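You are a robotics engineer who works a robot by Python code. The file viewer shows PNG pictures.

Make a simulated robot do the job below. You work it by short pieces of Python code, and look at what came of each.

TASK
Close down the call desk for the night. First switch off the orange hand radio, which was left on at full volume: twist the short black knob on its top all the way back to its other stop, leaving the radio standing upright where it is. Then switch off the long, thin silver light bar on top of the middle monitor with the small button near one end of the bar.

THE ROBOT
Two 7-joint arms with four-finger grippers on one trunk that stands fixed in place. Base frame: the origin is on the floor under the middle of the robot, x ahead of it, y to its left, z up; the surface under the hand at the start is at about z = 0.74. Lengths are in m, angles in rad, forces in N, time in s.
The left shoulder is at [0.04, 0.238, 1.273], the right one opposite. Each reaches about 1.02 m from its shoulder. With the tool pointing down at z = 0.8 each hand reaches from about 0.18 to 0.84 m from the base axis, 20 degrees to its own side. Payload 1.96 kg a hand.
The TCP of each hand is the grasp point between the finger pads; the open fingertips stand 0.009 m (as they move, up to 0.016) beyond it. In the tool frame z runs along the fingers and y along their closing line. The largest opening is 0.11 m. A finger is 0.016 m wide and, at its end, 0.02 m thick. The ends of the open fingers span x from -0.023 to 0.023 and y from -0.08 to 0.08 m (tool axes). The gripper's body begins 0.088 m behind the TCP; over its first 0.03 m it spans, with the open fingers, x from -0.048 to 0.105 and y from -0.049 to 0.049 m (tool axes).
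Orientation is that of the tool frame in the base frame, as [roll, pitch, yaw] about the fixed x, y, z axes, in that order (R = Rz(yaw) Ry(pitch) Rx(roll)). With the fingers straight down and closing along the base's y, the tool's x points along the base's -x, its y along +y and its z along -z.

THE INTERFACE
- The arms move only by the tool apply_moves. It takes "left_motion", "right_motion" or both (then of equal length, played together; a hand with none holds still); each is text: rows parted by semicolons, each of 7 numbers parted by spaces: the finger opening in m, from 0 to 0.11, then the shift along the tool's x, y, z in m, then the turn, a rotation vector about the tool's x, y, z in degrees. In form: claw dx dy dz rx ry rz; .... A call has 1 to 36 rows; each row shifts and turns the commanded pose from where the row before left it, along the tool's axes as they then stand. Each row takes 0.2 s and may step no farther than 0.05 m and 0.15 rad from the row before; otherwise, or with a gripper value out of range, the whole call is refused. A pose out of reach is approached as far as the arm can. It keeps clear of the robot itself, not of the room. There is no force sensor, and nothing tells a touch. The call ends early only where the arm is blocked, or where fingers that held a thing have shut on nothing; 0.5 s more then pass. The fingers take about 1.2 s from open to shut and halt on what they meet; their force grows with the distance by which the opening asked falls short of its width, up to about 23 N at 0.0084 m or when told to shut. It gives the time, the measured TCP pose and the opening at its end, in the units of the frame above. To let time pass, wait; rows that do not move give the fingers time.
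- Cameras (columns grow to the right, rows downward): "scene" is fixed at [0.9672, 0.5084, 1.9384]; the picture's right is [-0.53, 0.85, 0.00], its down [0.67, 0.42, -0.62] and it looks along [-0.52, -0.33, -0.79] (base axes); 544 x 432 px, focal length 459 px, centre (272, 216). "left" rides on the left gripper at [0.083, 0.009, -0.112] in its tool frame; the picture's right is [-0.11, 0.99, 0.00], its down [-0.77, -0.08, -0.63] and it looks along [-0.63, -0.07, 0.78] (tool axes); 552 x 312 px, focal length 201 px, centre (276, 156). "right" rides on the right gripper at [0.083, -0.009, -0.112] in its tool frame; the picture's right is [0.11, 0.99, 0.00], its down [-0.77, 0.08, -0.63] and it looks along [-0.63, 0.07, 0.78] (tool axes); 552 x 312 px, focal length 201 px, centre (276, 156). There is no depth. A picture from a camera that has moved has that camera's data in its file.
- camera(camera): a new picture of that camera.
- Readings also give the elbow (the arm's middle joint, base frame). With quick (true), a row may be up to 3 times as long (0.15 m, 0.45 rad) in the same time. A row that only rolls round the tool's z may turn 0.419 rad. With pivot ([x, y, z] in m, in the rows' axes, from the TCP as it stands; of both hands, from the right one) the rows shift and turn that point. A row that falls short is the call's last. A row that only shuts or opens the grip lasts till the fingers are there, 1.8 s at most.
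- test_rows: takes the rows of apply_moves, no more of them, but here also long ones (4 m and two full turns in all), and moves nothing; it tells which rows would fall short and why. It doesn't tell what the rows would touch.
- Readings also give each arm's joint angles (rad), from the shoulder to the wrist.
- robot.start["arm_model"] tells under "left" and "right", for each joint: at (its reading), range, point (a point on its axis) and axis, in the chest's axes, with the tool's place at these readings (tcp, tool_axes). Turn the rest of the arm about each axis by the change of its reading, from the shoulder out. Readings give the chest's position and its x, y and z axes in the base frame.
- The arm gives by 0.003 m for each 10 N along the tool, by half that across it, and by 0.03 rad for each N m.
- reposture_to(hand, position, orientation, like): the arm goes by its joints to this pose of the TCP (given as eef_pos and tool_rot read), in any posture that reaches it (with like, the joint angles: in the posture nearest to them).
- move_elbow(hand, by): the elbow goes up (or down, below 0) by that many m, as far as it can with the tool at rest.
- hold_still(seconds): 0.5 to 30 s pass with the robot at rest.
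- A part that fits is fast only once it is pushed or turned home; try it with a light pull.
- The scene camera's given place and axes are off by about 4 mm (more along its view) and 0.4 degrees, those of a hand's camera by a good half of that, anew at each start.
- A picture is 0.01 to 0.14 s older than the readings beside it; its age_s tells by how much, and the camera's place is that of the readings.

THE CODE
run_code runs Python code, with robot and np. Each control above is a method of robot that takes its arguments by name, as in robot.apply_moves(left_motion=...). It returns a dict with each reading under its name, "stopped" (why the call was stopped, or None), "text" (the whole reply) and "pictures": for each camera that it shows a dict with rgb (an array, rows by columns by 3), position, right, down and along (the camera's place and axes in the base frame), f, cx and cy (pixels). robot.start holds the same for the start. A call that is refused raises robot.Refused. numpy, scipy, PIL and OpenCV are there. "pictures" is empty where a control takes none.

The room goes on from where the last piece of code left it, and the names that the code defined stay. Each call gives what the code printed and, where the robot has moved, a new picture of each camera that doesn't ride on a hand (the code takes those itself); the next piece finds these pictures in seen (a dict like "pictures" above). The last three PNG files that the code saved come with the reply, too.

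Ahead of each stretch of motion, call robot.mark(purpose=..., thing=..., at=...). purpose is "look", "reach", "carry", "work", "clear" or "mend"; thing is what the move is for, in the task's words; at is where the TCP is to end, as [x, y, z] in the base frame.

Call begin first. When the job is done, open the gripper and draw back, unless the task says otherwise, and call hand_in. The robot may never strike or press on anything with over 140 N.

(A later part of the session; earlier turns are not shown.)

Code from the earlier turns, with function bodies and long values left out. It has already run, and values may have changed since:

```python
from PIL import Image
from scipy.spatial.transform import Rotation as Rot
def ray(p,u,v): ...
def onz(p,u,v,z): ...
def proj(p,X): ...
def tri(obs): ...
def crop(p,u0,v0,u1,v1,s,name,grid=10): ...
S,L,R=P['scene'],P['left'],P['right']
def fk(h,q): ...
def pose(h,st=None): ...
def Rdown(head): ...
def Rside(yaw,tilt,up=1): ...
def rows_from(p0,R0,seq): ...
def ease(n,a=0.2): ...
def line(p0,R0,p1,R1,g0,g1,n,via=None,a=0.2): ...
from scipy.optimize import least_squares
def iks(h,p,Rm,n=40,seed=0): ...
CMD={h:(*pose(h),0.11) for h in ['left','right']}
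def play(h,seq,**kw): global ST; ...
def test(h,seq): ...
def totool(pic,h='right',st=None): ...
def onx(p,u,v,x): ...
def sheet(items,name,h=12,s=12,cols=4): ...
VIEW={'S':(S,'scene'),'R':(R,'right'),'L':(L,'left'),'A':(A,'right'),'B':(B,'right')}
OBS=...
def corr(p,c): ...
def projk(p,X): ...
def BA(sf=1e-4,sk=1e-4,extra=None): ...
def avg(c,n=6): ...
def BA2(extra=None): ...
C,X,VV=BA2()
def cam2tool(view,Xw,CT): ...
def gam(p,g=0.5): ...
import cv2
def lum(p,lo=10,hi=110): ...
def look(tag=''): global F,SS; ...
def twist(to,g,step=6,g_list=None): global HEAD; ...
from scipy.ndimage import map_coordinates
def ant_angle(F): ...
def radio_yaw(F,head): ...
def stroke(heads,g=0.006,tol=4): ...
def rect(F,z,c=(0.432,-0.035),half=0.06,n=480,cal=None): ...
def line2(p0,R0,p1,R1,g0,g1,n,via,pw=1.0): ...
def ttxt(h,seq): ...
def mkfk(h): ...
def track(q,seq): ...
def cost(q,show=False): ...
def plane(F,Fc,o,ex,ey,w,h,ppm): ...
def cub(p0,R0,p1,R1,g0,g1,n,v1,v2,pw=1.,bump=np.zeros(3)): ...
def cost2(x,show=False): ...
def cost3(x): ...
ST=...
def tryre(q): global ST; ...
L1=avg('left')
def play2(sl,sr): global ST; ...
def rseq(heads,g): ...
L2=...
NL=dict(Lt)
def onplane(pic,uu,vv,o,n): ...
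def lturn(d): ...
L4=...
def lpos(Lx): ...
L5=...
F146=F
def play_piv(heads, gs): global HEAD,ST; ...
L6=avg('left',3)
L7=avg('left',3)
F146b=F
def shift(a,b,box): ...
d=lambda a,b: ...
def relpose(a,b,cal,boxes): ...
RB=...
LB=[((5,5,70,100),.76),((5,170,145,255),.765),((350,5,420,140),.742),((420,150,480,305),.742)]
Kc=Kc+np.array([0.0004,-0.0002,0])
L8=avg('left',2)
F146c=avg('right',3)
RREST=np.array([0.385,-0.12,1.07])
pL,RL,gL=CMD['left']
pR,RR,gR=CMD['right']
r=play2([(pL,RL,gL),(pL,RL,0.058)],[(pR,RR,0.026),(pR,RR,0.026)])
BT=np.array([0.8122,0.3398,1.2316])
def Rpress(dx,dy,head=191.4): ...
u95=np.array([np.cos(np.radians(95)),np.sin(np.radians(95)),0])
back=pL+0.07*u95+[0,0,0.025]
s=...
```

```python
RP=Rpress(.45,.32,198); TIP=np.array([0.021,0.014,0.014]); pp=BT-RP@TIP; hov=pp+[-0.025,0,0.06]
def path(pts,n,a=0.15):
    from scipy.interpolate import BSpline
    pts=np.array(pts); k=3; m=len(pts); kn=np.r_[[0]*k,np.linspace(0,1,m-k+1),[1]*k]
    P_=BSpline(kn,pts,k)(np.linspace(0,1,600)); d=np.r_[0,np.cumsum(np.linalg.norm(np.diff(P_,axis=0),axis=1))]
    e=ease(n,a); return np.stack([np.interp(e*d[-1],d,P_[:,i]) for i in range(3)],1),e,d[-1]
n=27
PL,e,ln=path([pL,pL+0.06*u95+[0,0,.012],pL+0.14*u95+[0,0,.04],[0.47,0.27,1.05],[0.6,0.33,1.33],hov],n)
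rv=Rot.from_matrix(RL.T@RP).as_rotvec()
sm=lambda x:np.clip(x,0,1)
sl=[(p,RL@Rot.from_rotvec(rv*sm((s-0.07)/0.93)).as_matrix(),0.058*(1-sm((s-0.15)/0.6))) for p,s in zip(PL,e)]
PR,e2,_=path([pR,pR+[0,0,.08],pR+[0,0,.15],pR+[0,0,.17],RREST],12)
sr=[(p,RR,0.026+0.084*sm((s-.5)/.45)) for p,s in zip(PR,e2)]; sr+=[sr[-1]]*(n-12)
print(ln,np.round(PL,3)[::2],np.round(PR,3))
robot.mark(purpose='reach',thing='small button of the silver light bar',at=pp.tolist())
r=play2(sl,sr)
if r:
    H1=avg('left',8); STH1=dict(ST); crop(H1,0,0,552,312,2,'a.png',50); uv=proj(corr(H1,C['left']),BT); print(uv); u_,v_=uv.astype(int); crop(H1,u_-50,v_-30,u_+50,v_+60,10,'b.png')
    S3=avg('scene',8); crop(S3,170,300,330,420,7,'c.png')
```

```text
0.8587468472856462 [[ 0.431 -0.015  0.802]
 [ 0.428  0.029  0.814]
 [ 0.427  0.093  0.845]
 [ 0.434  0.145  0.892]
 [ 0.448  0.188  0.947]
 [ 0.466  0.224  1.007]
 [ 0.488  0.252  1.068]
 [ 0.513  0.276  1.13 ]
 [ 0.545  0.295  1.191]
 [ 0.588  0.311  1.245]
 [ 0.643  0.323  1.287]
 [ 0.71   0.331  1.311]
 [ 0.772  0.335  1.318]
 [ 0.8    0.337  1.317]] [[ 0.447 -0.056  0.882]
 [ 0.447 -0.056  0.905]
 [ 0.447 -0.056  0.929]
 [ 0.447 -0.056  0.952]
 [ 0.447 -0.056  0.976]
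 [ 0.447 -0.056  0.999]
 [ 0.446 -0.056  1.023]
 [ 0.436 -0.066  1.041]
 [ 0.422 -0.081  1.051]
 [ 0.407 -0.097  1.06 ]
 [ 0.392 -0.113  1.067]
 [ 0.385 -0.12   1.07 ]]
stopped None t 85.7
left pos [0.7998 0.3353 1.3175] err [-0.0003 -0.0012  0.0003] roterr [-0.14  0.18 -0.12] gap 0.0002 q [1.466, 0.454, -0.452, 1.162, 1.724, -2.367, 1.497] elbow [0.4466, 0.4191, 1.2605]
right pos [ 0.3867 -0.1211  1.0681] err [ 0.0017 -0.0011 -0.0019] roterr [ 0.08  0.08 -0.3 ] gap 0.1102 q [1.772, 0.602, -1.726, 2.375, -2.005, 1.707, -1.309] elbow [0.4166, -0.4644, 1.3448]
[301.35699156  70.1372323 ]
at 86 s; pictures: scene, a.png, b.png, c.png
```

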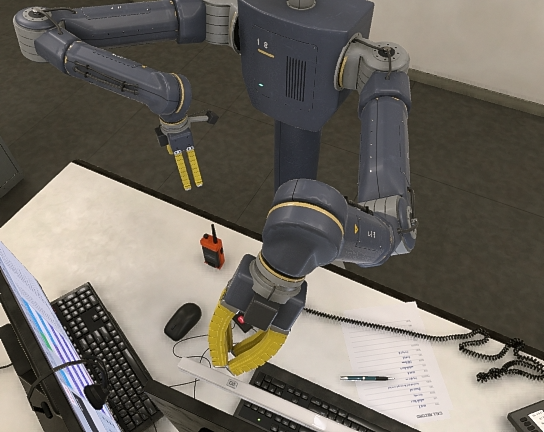

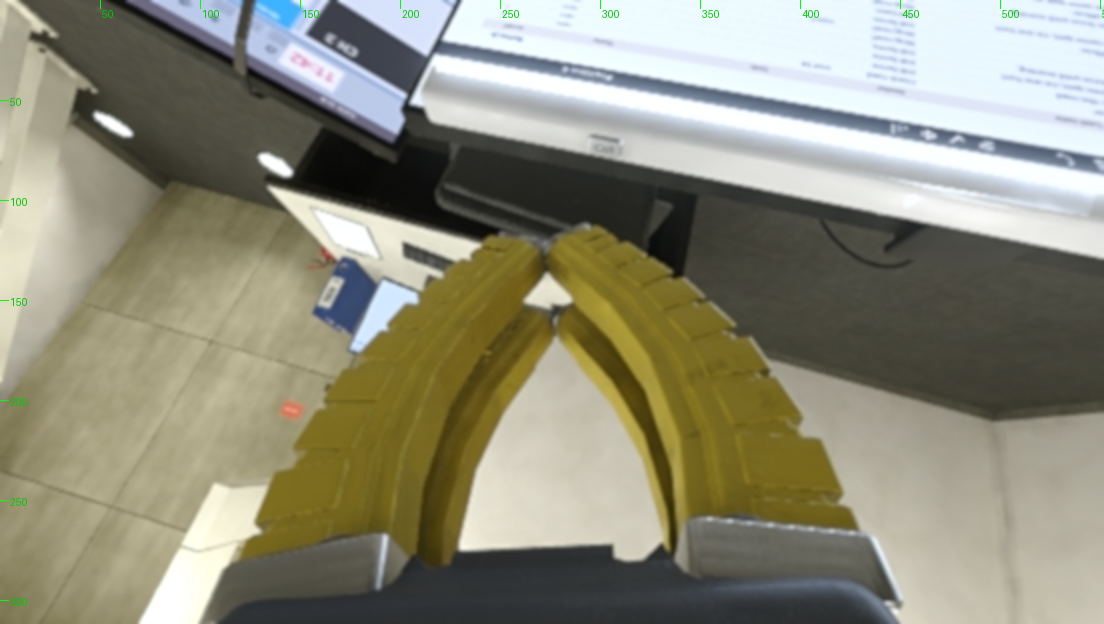

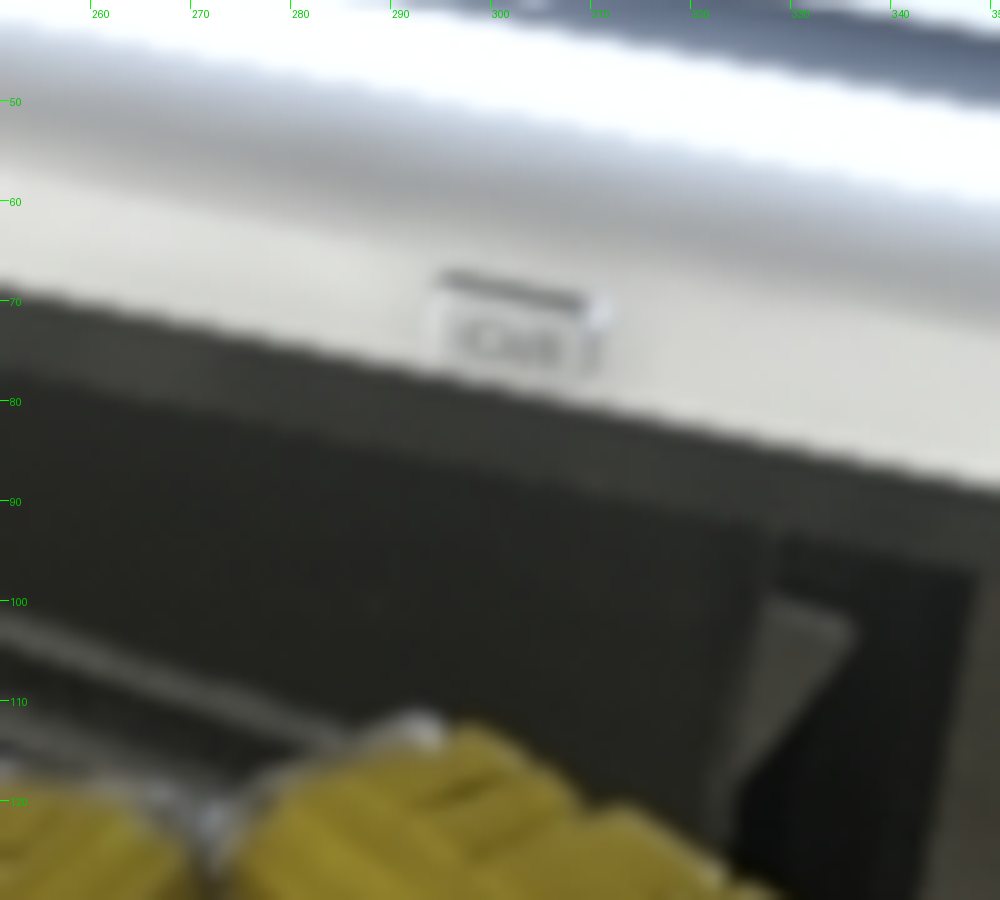

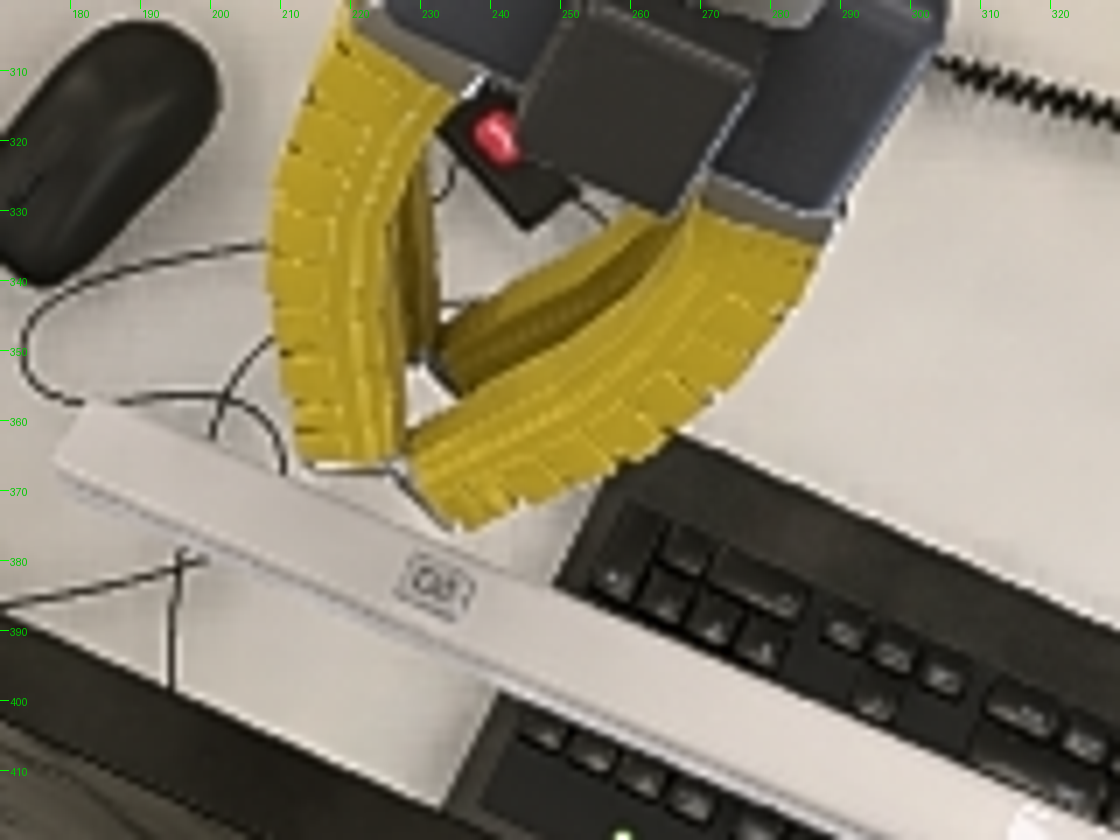

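```python
VIEW['H1']=(H1,'left'); VIEW['L1']=(L1,'left'); VIEW['L2']=(L2,'left')
OBS['btn']=dict(S=(232.2,383.3),L=(236.5,161.5),H1=(302.0,74.5))
sheet([(L1,349.3,30),(L1,314,46.7),(L1,273.5,39),(L2,41,164.5)],'a.png')
OBS['w1'].update(L1=(349.3,30),L2=(41,164.5)); OBS['w2'].update(L1=(314,46.7))
Cn,Xn,VVn=BA2()
CL=corr(NL,Cn['left']); print(CL['position'])
for uv,x in [((293,111),.022),((298.5,112),.022),((250,116.5),.022),((244,119),.022),((272,120),.022),((277,152.5),-.008)]: print(uv,np.round(onx(CL,*uv,x),4))
bt=cam2tool(VVn['H1'],Xn['btn'],CL); p,Rm=pose('left'); print('btn tool',bt,p+Rm@bt)
Sc2=VVn['S']
for t in [[-.022,0,.005],[-.022,.016,.013],[-.022,-.016,.013],[.008,0,.005]]: print(t,proj(Sc2,p+Rm@np.array(t)))
crop(S3,205,340,250,395,18,'b.png',5)
```

```text
cost 17.83415108727351
knob [ 0.435  -0.0464  0.8697] {'S': [-0.2, -0.1], 'R': [-0.2, -0.0], 'A': [-0.0, -0.2], 'B': [0.3, -0.1], 'D': [-0.2, 0.1]}
tip [ 0.4322 -0.0163  0.9403] {'S': [-0.0, 0.0], 'R': [-0.2, 0.0], 'A': [0.1, 0.1], 'B': [-0.3, 0.1], 'D': [0.1, -0.0]}
abase [ 0.4321 -0.0158  0.8571] {'S': [0.2, 0.1], 'R': [-0.0, 0.4], 'A': [0.0, -0.2], 'B': [-0.0, 0.2], 'D': [0.1, -0.0]}
k1 [ 0.6883 -0.2932  0.7605] {'S': [0.3, 0.1], 'R': [-0.4, -0.3], 'L': [-0.1, -0.1], 'B': [0.1, -0.1]}
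k2 [0.8372 0.1344 0.7621] {'R': [0.5, 0.0], 'A': [-0.1, 0.2], 'L': [0.1, -0.0]}
w1 [0.689  0.1148 0.7444] {'S': [-0.3, 0.0], 'R': [0.3, -0.1], 'A': [0.2, -0.1], 'L': [0.2, 0.1], 'L1': [0.1, -0.1], 'L2': [0.1, -0.1]}
w2 [0.7481 0.139  0.744 ] {'S': [-0.1, -0.1], 'R': [-0.0, 0.1], 'A': [-0.2, 0.0], 'L': [-0.1, -0.2], 'L1': [-0.3, 0.2]}
btn [0.8112 0.3396 1.2348] {'S': [0.1, -0.0], 'L': [0.0, 0.4], 'H1': [0.0, -0.1]}
scene [-0.0004  0.0021  0.0081 -0.0099  0.0001  0.0029  0.      0.    ]
right [ 0.0028  0.0004 -0.0047  0.0042  0.0033 -0.0019  0.      0.    ]
left [-0.0004 -0.0018 -0.0026  0.0003  0.0005  0.0029  0.      0.    ]
[ 0.08634978  0.00911312 -0.11264215]
(293, 111) [0.022  0.0142 0.0147]
(298.5, 112) [0.022  0.0178 0.0124]
(250, 116.5) [ 0.022  -0.0158  0.0129]
(244, 119) [ 0.022  -0.0197  0.0102]
(272, 120) [ 0.022  -0.0003  0.0049]
(277, 152.5) [-0.008  -0.0001  0.0082]
btn tool [0.02649896 0.02682103 0.07592445] [0.81195151 0.33799642 1.23364802]
[-0.022, 0, 0.005] [225.09804542 369.1738846 ]
[-0.022, 0.016, 0.013] [233.68836056 377.94356778]
[-0.022, -0.016, 0.013] [212.00065918 368.07038546]
[0.008, 0, 0.005] [230.09986264 353.41324719]
at 86 s; pictures: a.png, b.png
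```

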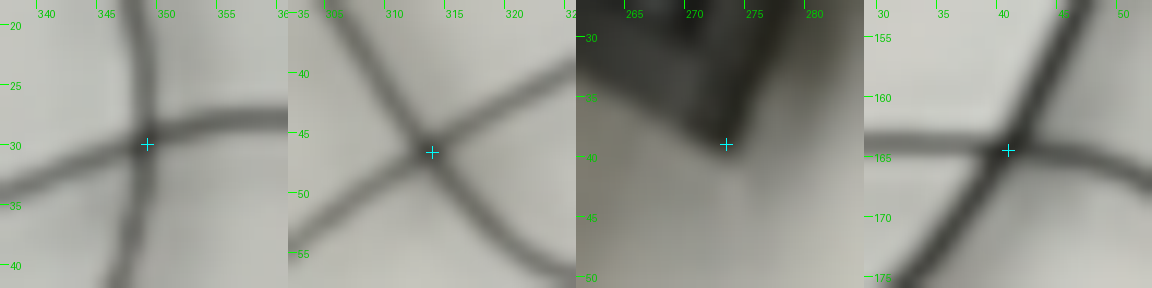

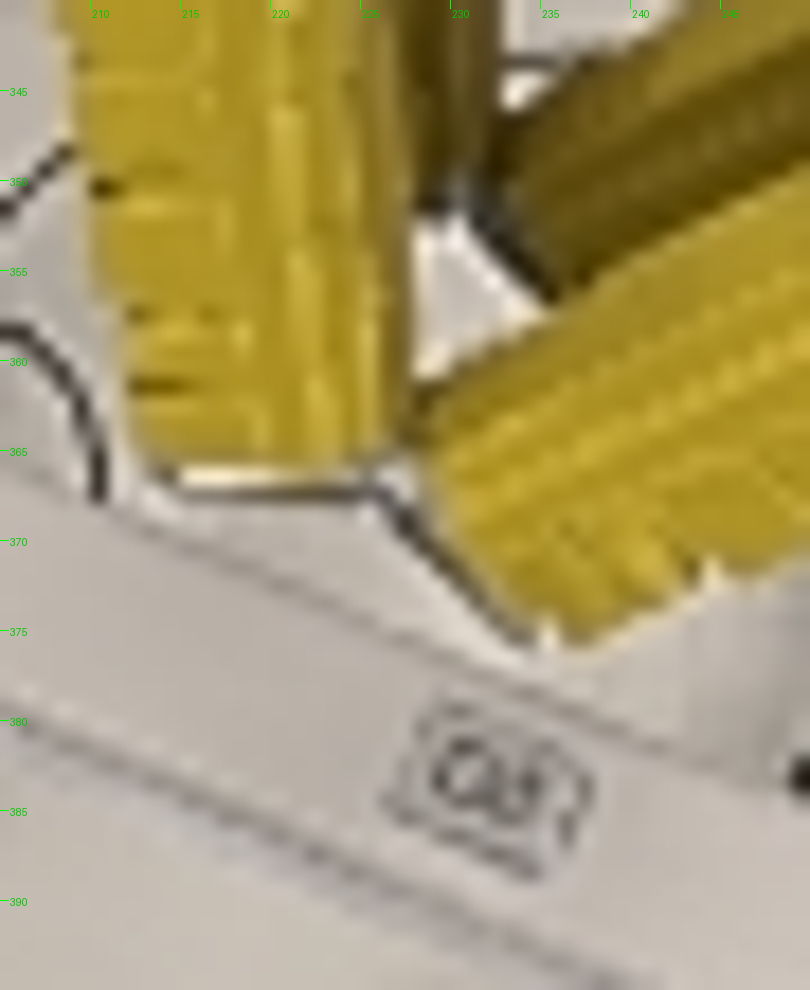

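```python
OBS['w1'].update(L1=(349.2,29.4),L2=(41.3,164.0))
TIP=np.array([0.0205,0.0155,0.014])
p0,R0,g0=CMD['left']
pc=p0+R0@(bt-TIP)+np.array([0.001,0,0])
r=play('left',line(p0,R0,pc+[0,0,0.012],R0,0,0,6,via=pc+[0,0,0.04]))
H2=avg('left',8); uv=proj(corr(H2,Cn['left']),Xn['btn']); print(uv); crop(H2,245,60,345,140,11,'b.png')
S4=avg('scene',8); crop(S4,200,350,265,415,14,'c.png',5)
p,Rm=pose('left')
for t in [[-.022,0,.005],[-.022,.016,.013],[-.022,-.016,.013],[.008,0,.005]]: print(t,proj(Sc2,p+Rm@np.array(t)))
```

```text
stopped None t 87.3 pos [0.8257 0.3351 1.2723] err [-0.0007  0.0004  0.001 ] roterr [-0.09  0.07 -0.06] gap 0.0002 q [1.405, 0.428, -0.435, 1.114, 1.578, -2.225, 1.358] elbow [0.4494, 0.4089, 1.2363]
[298.28971669 100.029883  ]
[-0.022, 0, 0.005] [216.77618543 396.26953786]
[-0.022, 0.016, 0.013] [225.12482743 404.53548885]
[-0.022, -0.016, 0.013] [204.1739776  395.11514792]
[0.008, 0, 0.005] [221.92526135 379.97712065]
at 87 s; pictures: scene, b.png, c.png
```

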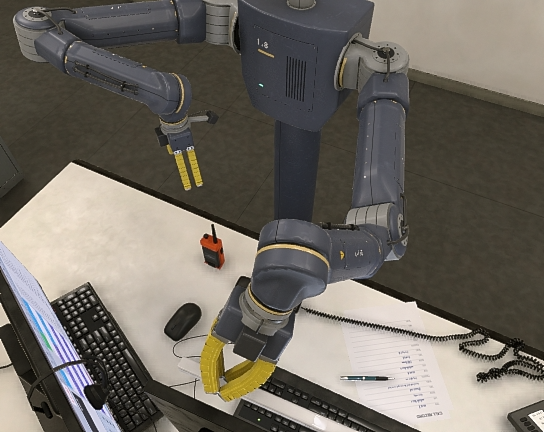

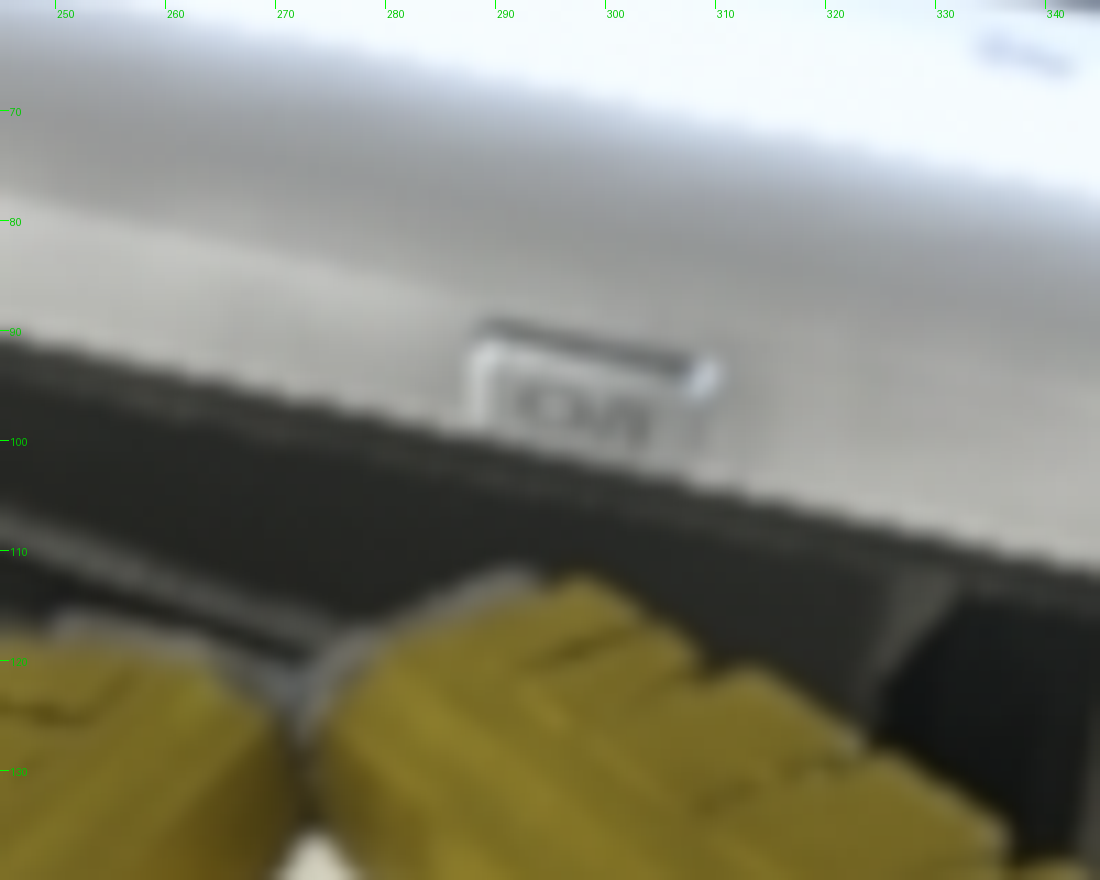

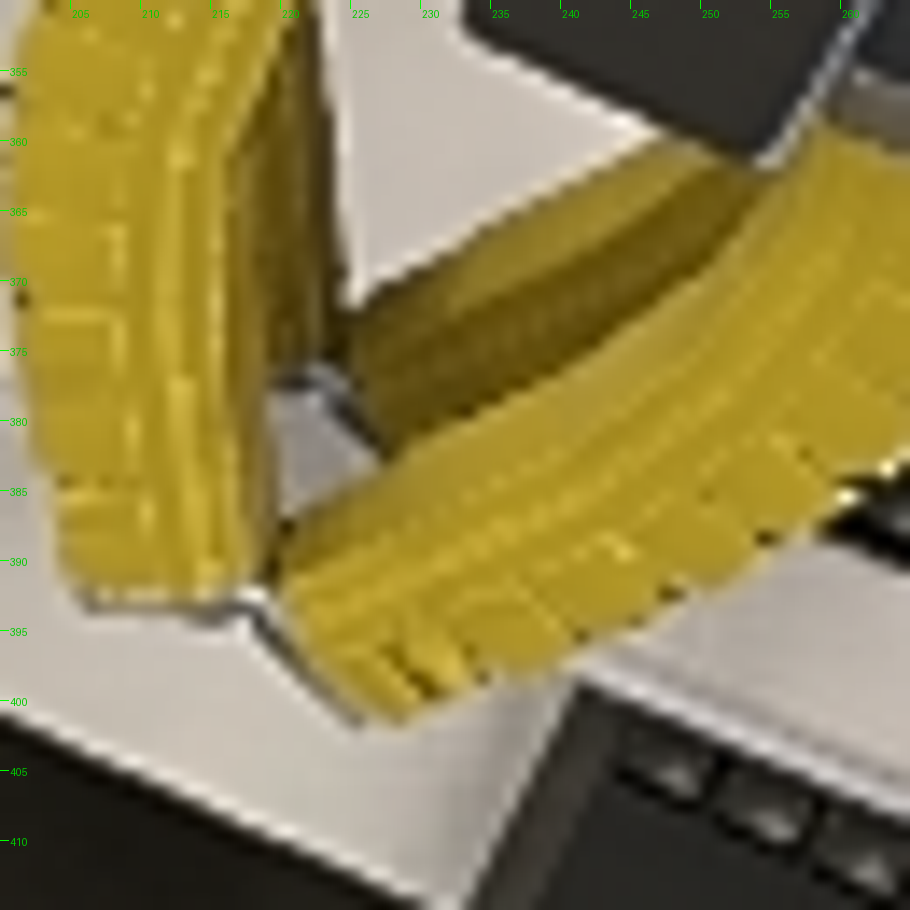

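```python
VIEW['H2']=(H2,'left'); OBS['btn']['H2']=(298.3,97.8)
Cn,Xn,VVn=BA2(); CL=corr(NL,Cn['left'])
bt2=cam2tool(VVn['H2'],Xn['btn'],CL); tp=onx(CL,294.5,111.3,.0215); print(tp,'to go',R0@(bt2-tp))
p0,R0,g0=CMD['left']
dz=float(np.clip((R0@(bt2-tp))[2],-0.0155,-0.011))
pp1=p0+np.array([0.001,0,dz-0.003])
robot.mark(purpose='work',thing='small button of the silver light bar',at=pp1.tolist())
r=play('left',line(p0,R0,pp1,R0,0,0,5))
H3=avg('left',3); crop(H3,245,60,345,140,11,'b.png')
Image.fromarray(np.vstack([H2['rgb'],H3['rgb']])).resize((1104,1248),Image.BICUBIC).save('a.png')
```

```text
cost 18.48690018093447
knob [ 0.435  -0.0465  0.8694] {'S': [-0.2, -0.1], 'R': [-0.2, -0.0], 'A': [-0.0, -0.2], 'B': [0.3, -0.1], 'D': [-0.2, 0.1]}
tip [ 0.4322 -0.0164  0.94  ] {'S': [-0.0, -0.0], 'R': [-0.2, 0.0], 'A': [0.1, 0.1], 'B': [-0.3, 0.1], 'D': [0.1, -0.0]}
abase [ 0.4321 -0.0159  0.8567] {'S': [0.2, 0.1], 'R': [-0.0, 0.4], 'A': [0.0, -0.2], 'B': [-0.0, 0.2], 'D': [0.1, 0.0]}
k1 [ 0.6885 -0.2935  0.76  ] {'S': [0.3, 0.1], 'R': [-0.4, -0.3], 'L': [-0.1, -0.1], 'B': [0.1, -0.1]}
k2 [0.8374 0.1343 0.7614] {'R': [0.5, 0.0], 'A': [-0.1, 0.2], 'L': [0.1, -0.0]}
w1 [0.6891 0.1146 0.7439] {'S': [-0.4, -0.1], 'R': [0.3, -0.1], 'A': [0.2, -0.1], 'L': [0.1, 0.1], 'L1': [0.1, 0.0], 'L2': [0.0, -0.1]}
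w2 [0.7485 0.1392 0.7431] {'S': [-0.0, -0.1], 'R': [0.0, 0.1], 'A': [-0.2, -0.1], 'L': [-0.0, -0.2], 'L1': [-0.3, 0.1]}
btn [0.812  0.3397 1.2341] {'S': [0.1, 0.0], 'L': [0.0, 0.3], 'H1': [-0.0, -0.3], 'H2': [-0.0, 0.1]}
scene [-0.0011  0.003   0.0069 -0.0093  0.0008  0.0029  0.      0.    ]
right [ 0.0029  0.0003 -0.0045  0.0042  0.0031 -0.002   0.      0.    ]
left [-0.0004 -0.0009 -0.0024  0.0012  0.0007  0.0031  0.      0.    ]
[0.0215     0.01513957 0.01329246] to go [ 1.64267747e-03  8.52067636e-05 -1.27220286e-02]
stopped None t 88.5 pos [0.8277 0.3359 1.2568] err [0.0003 0.0012 0.0013] roterr [-0.09  0.07 -0.06] gap 0.0002 q [1.379, 0.431, -0.433, 1.124, 1.56, -2.199, 1.34] elbow [0.447, 0.411, 1.2254]
at 88 s; pictures: scene, b.png, a.png
```

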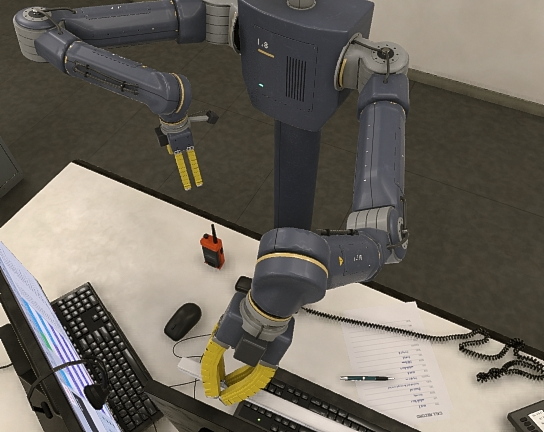

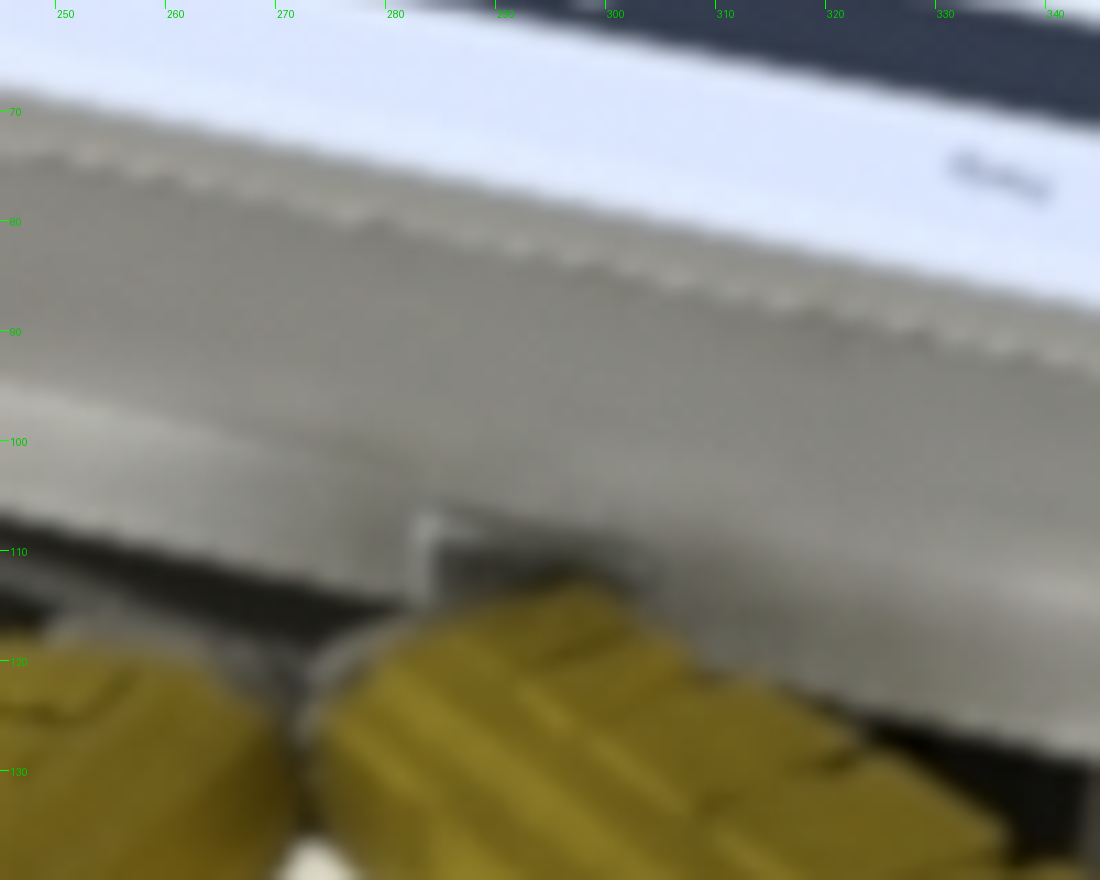

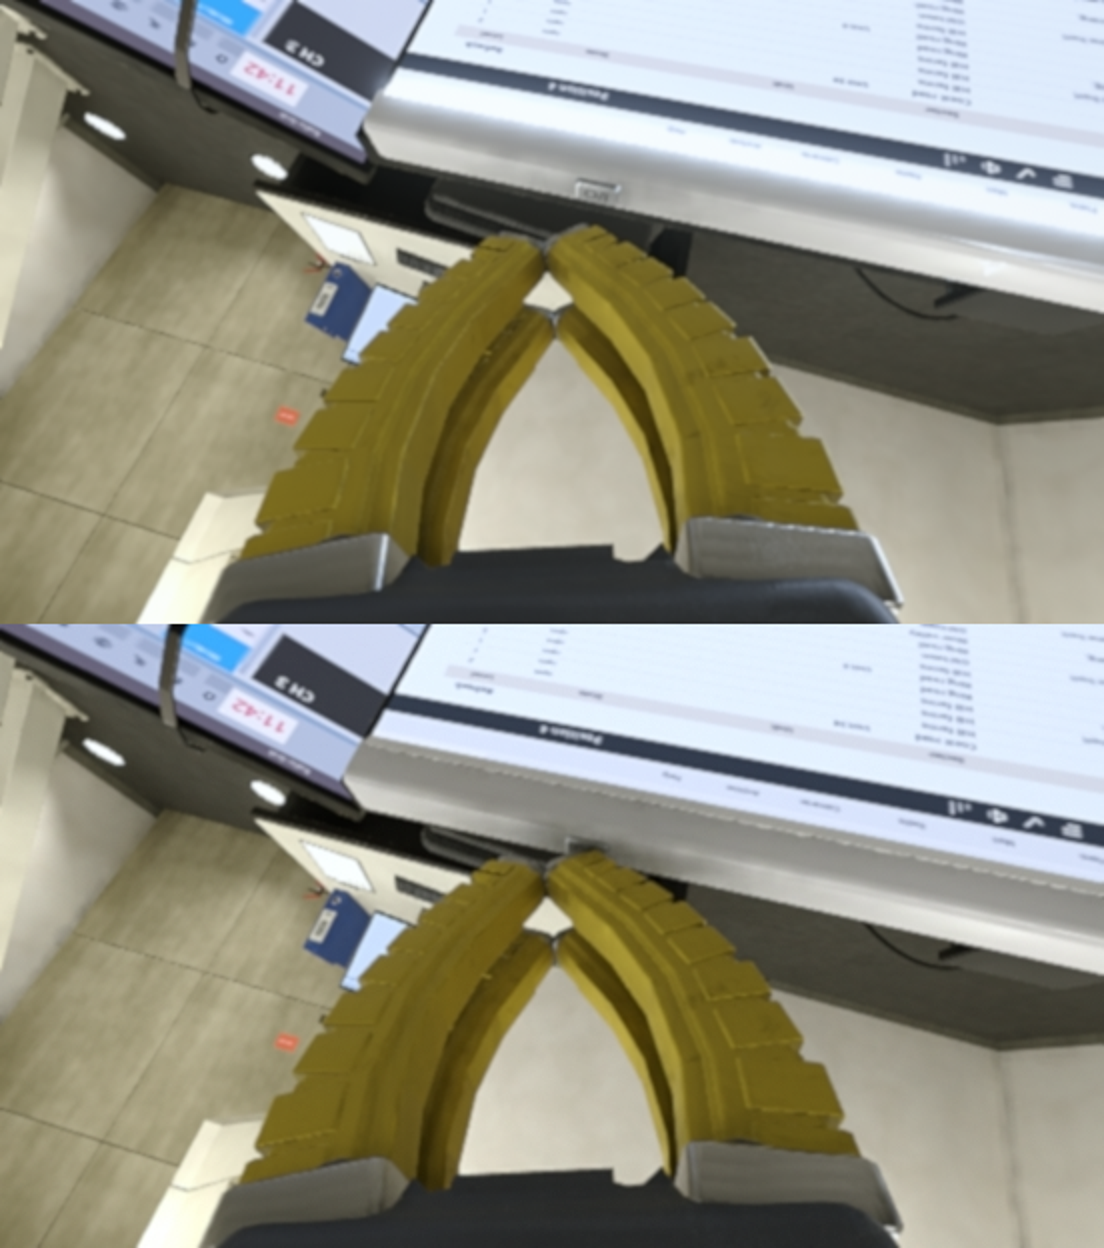

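```python
p0,R0,g0=CMD['left']; END=np.array([0.70,0.345,1.345])
PP,e,_=path([p0,p0+[0,0,.04],p0+[-0.02,0,.08],END],9)
s=[(p,R0,0.11*sm((x-.25)/.6)) for p,x in zip(PP,e)]
t=ttxt('left',s); print(t)
if 'every' in t:
    robot.mark(purpose='clear',thing='silver light bar',at=END.tolist())
    r=play('left',s)
    H4=avg('left',4); RE=avg('right',4); SE=avg('scene',8)
    Image.fromarray(np.vstack([H4['rgb'],RE['rgb']])).resize((1104,1248),Image.BICUBIC).save('a.png')
    Image.fromarray(np.vstack([S['rgb'][200:],SE['rgb'][200:]])).resize((1088,928),Image.BICUBIC).save('b.png')
    u_,v_=proj(corr(RE,C['right']),[0.43,-0.03,0.83]).astype(int); crop(RE,u_-40,v_-40,u_+40,v_+40,9,'c.png')
```

```text
every row is in reach
stopped None t 90.8 pos [0.699  0.3452 1.3462] err [-0.001   0.0002  0.0012] roterr [-0.   -0.27  0.02] gap 0.1098 q [1.501, 0.705, -0.649, 1.532, 2.115, -2.419, 1.833] elbow [0.3917, 0.5098, 1.2747]
at 91 s; pictures: scene, a.png, b.png, c.png
```

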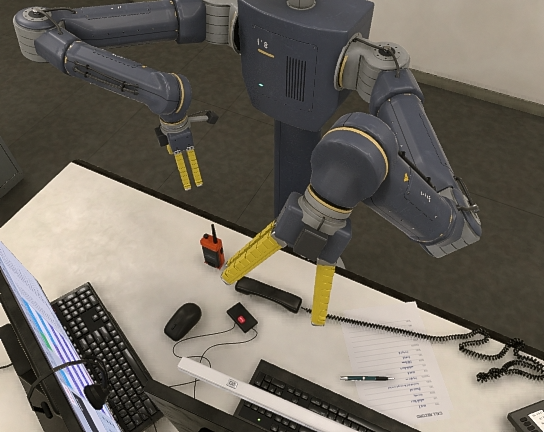

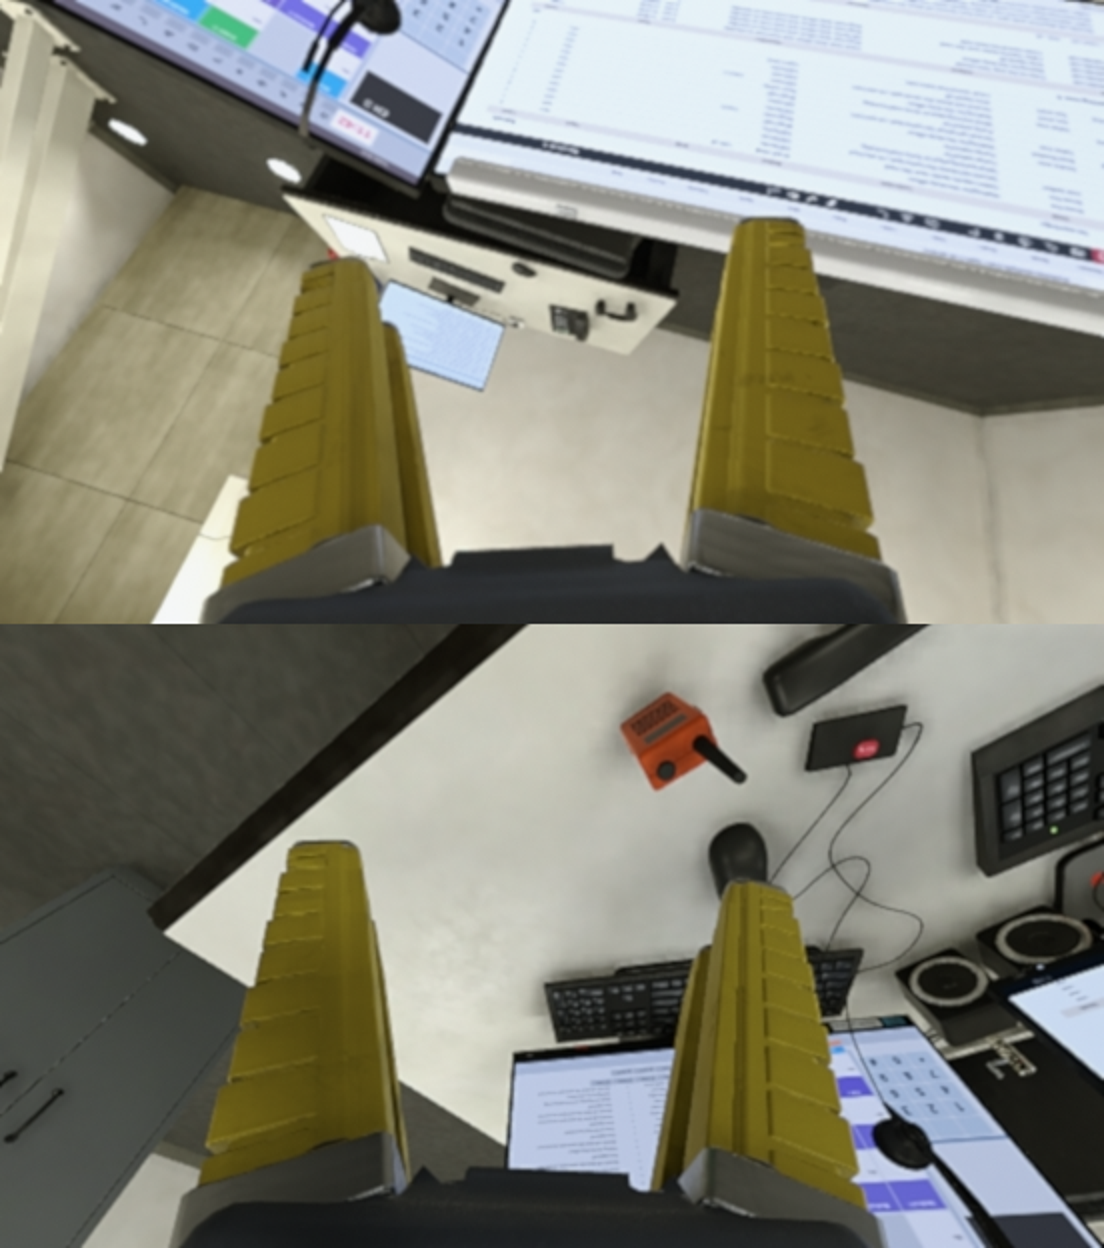

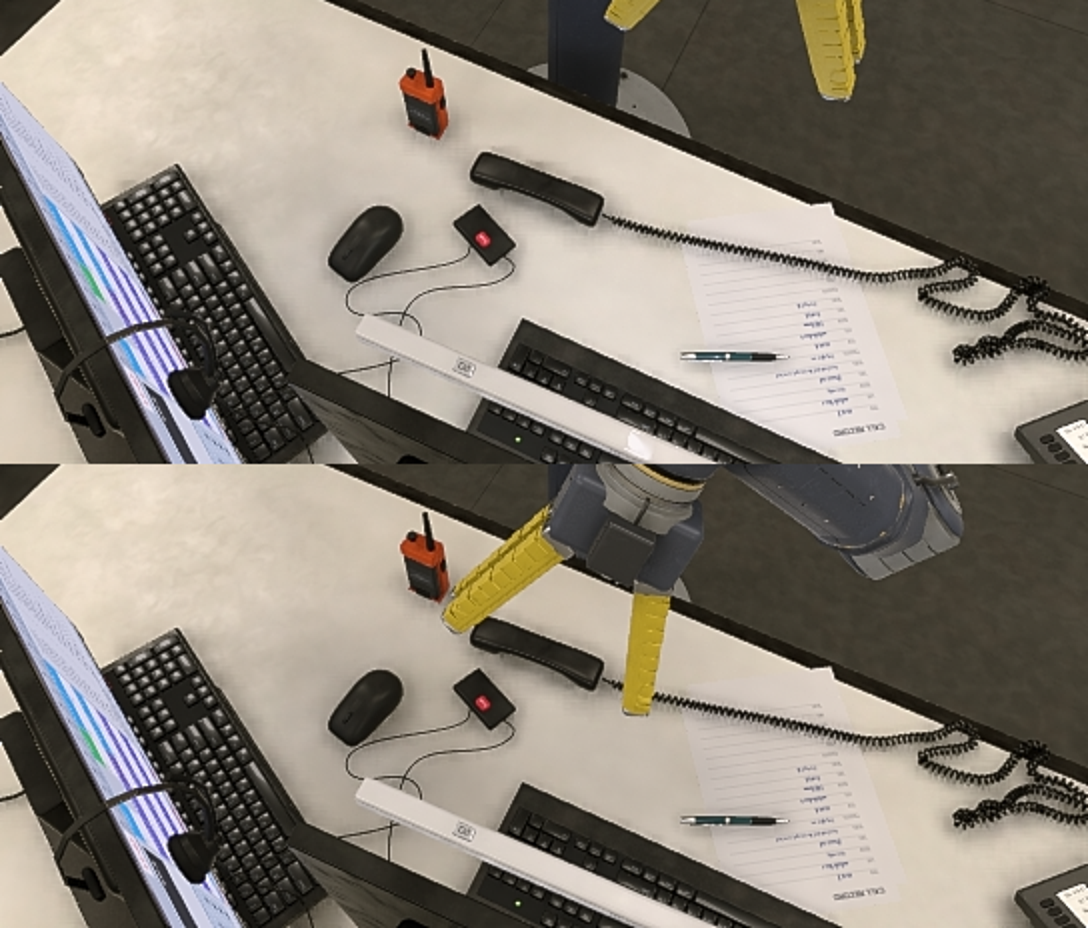

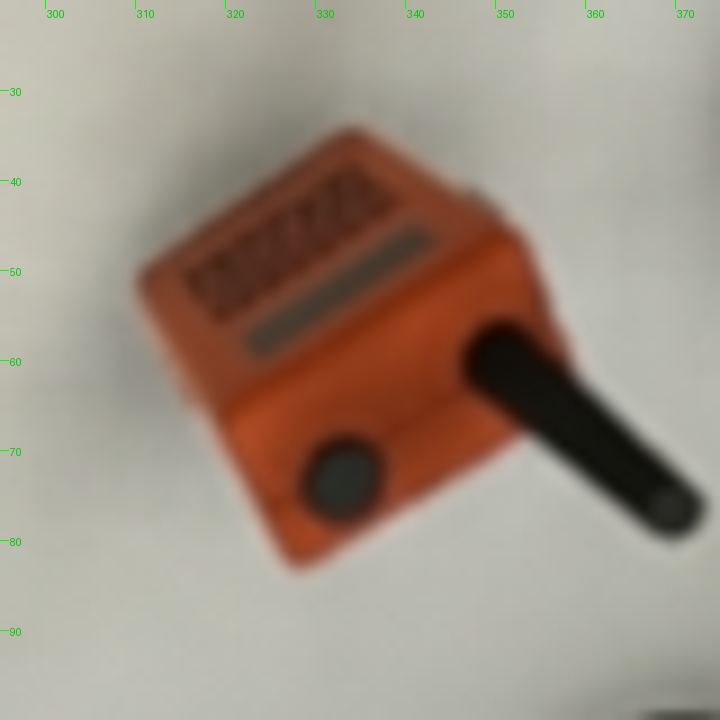

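Request:
hand_in()

```text
Handed in.
```

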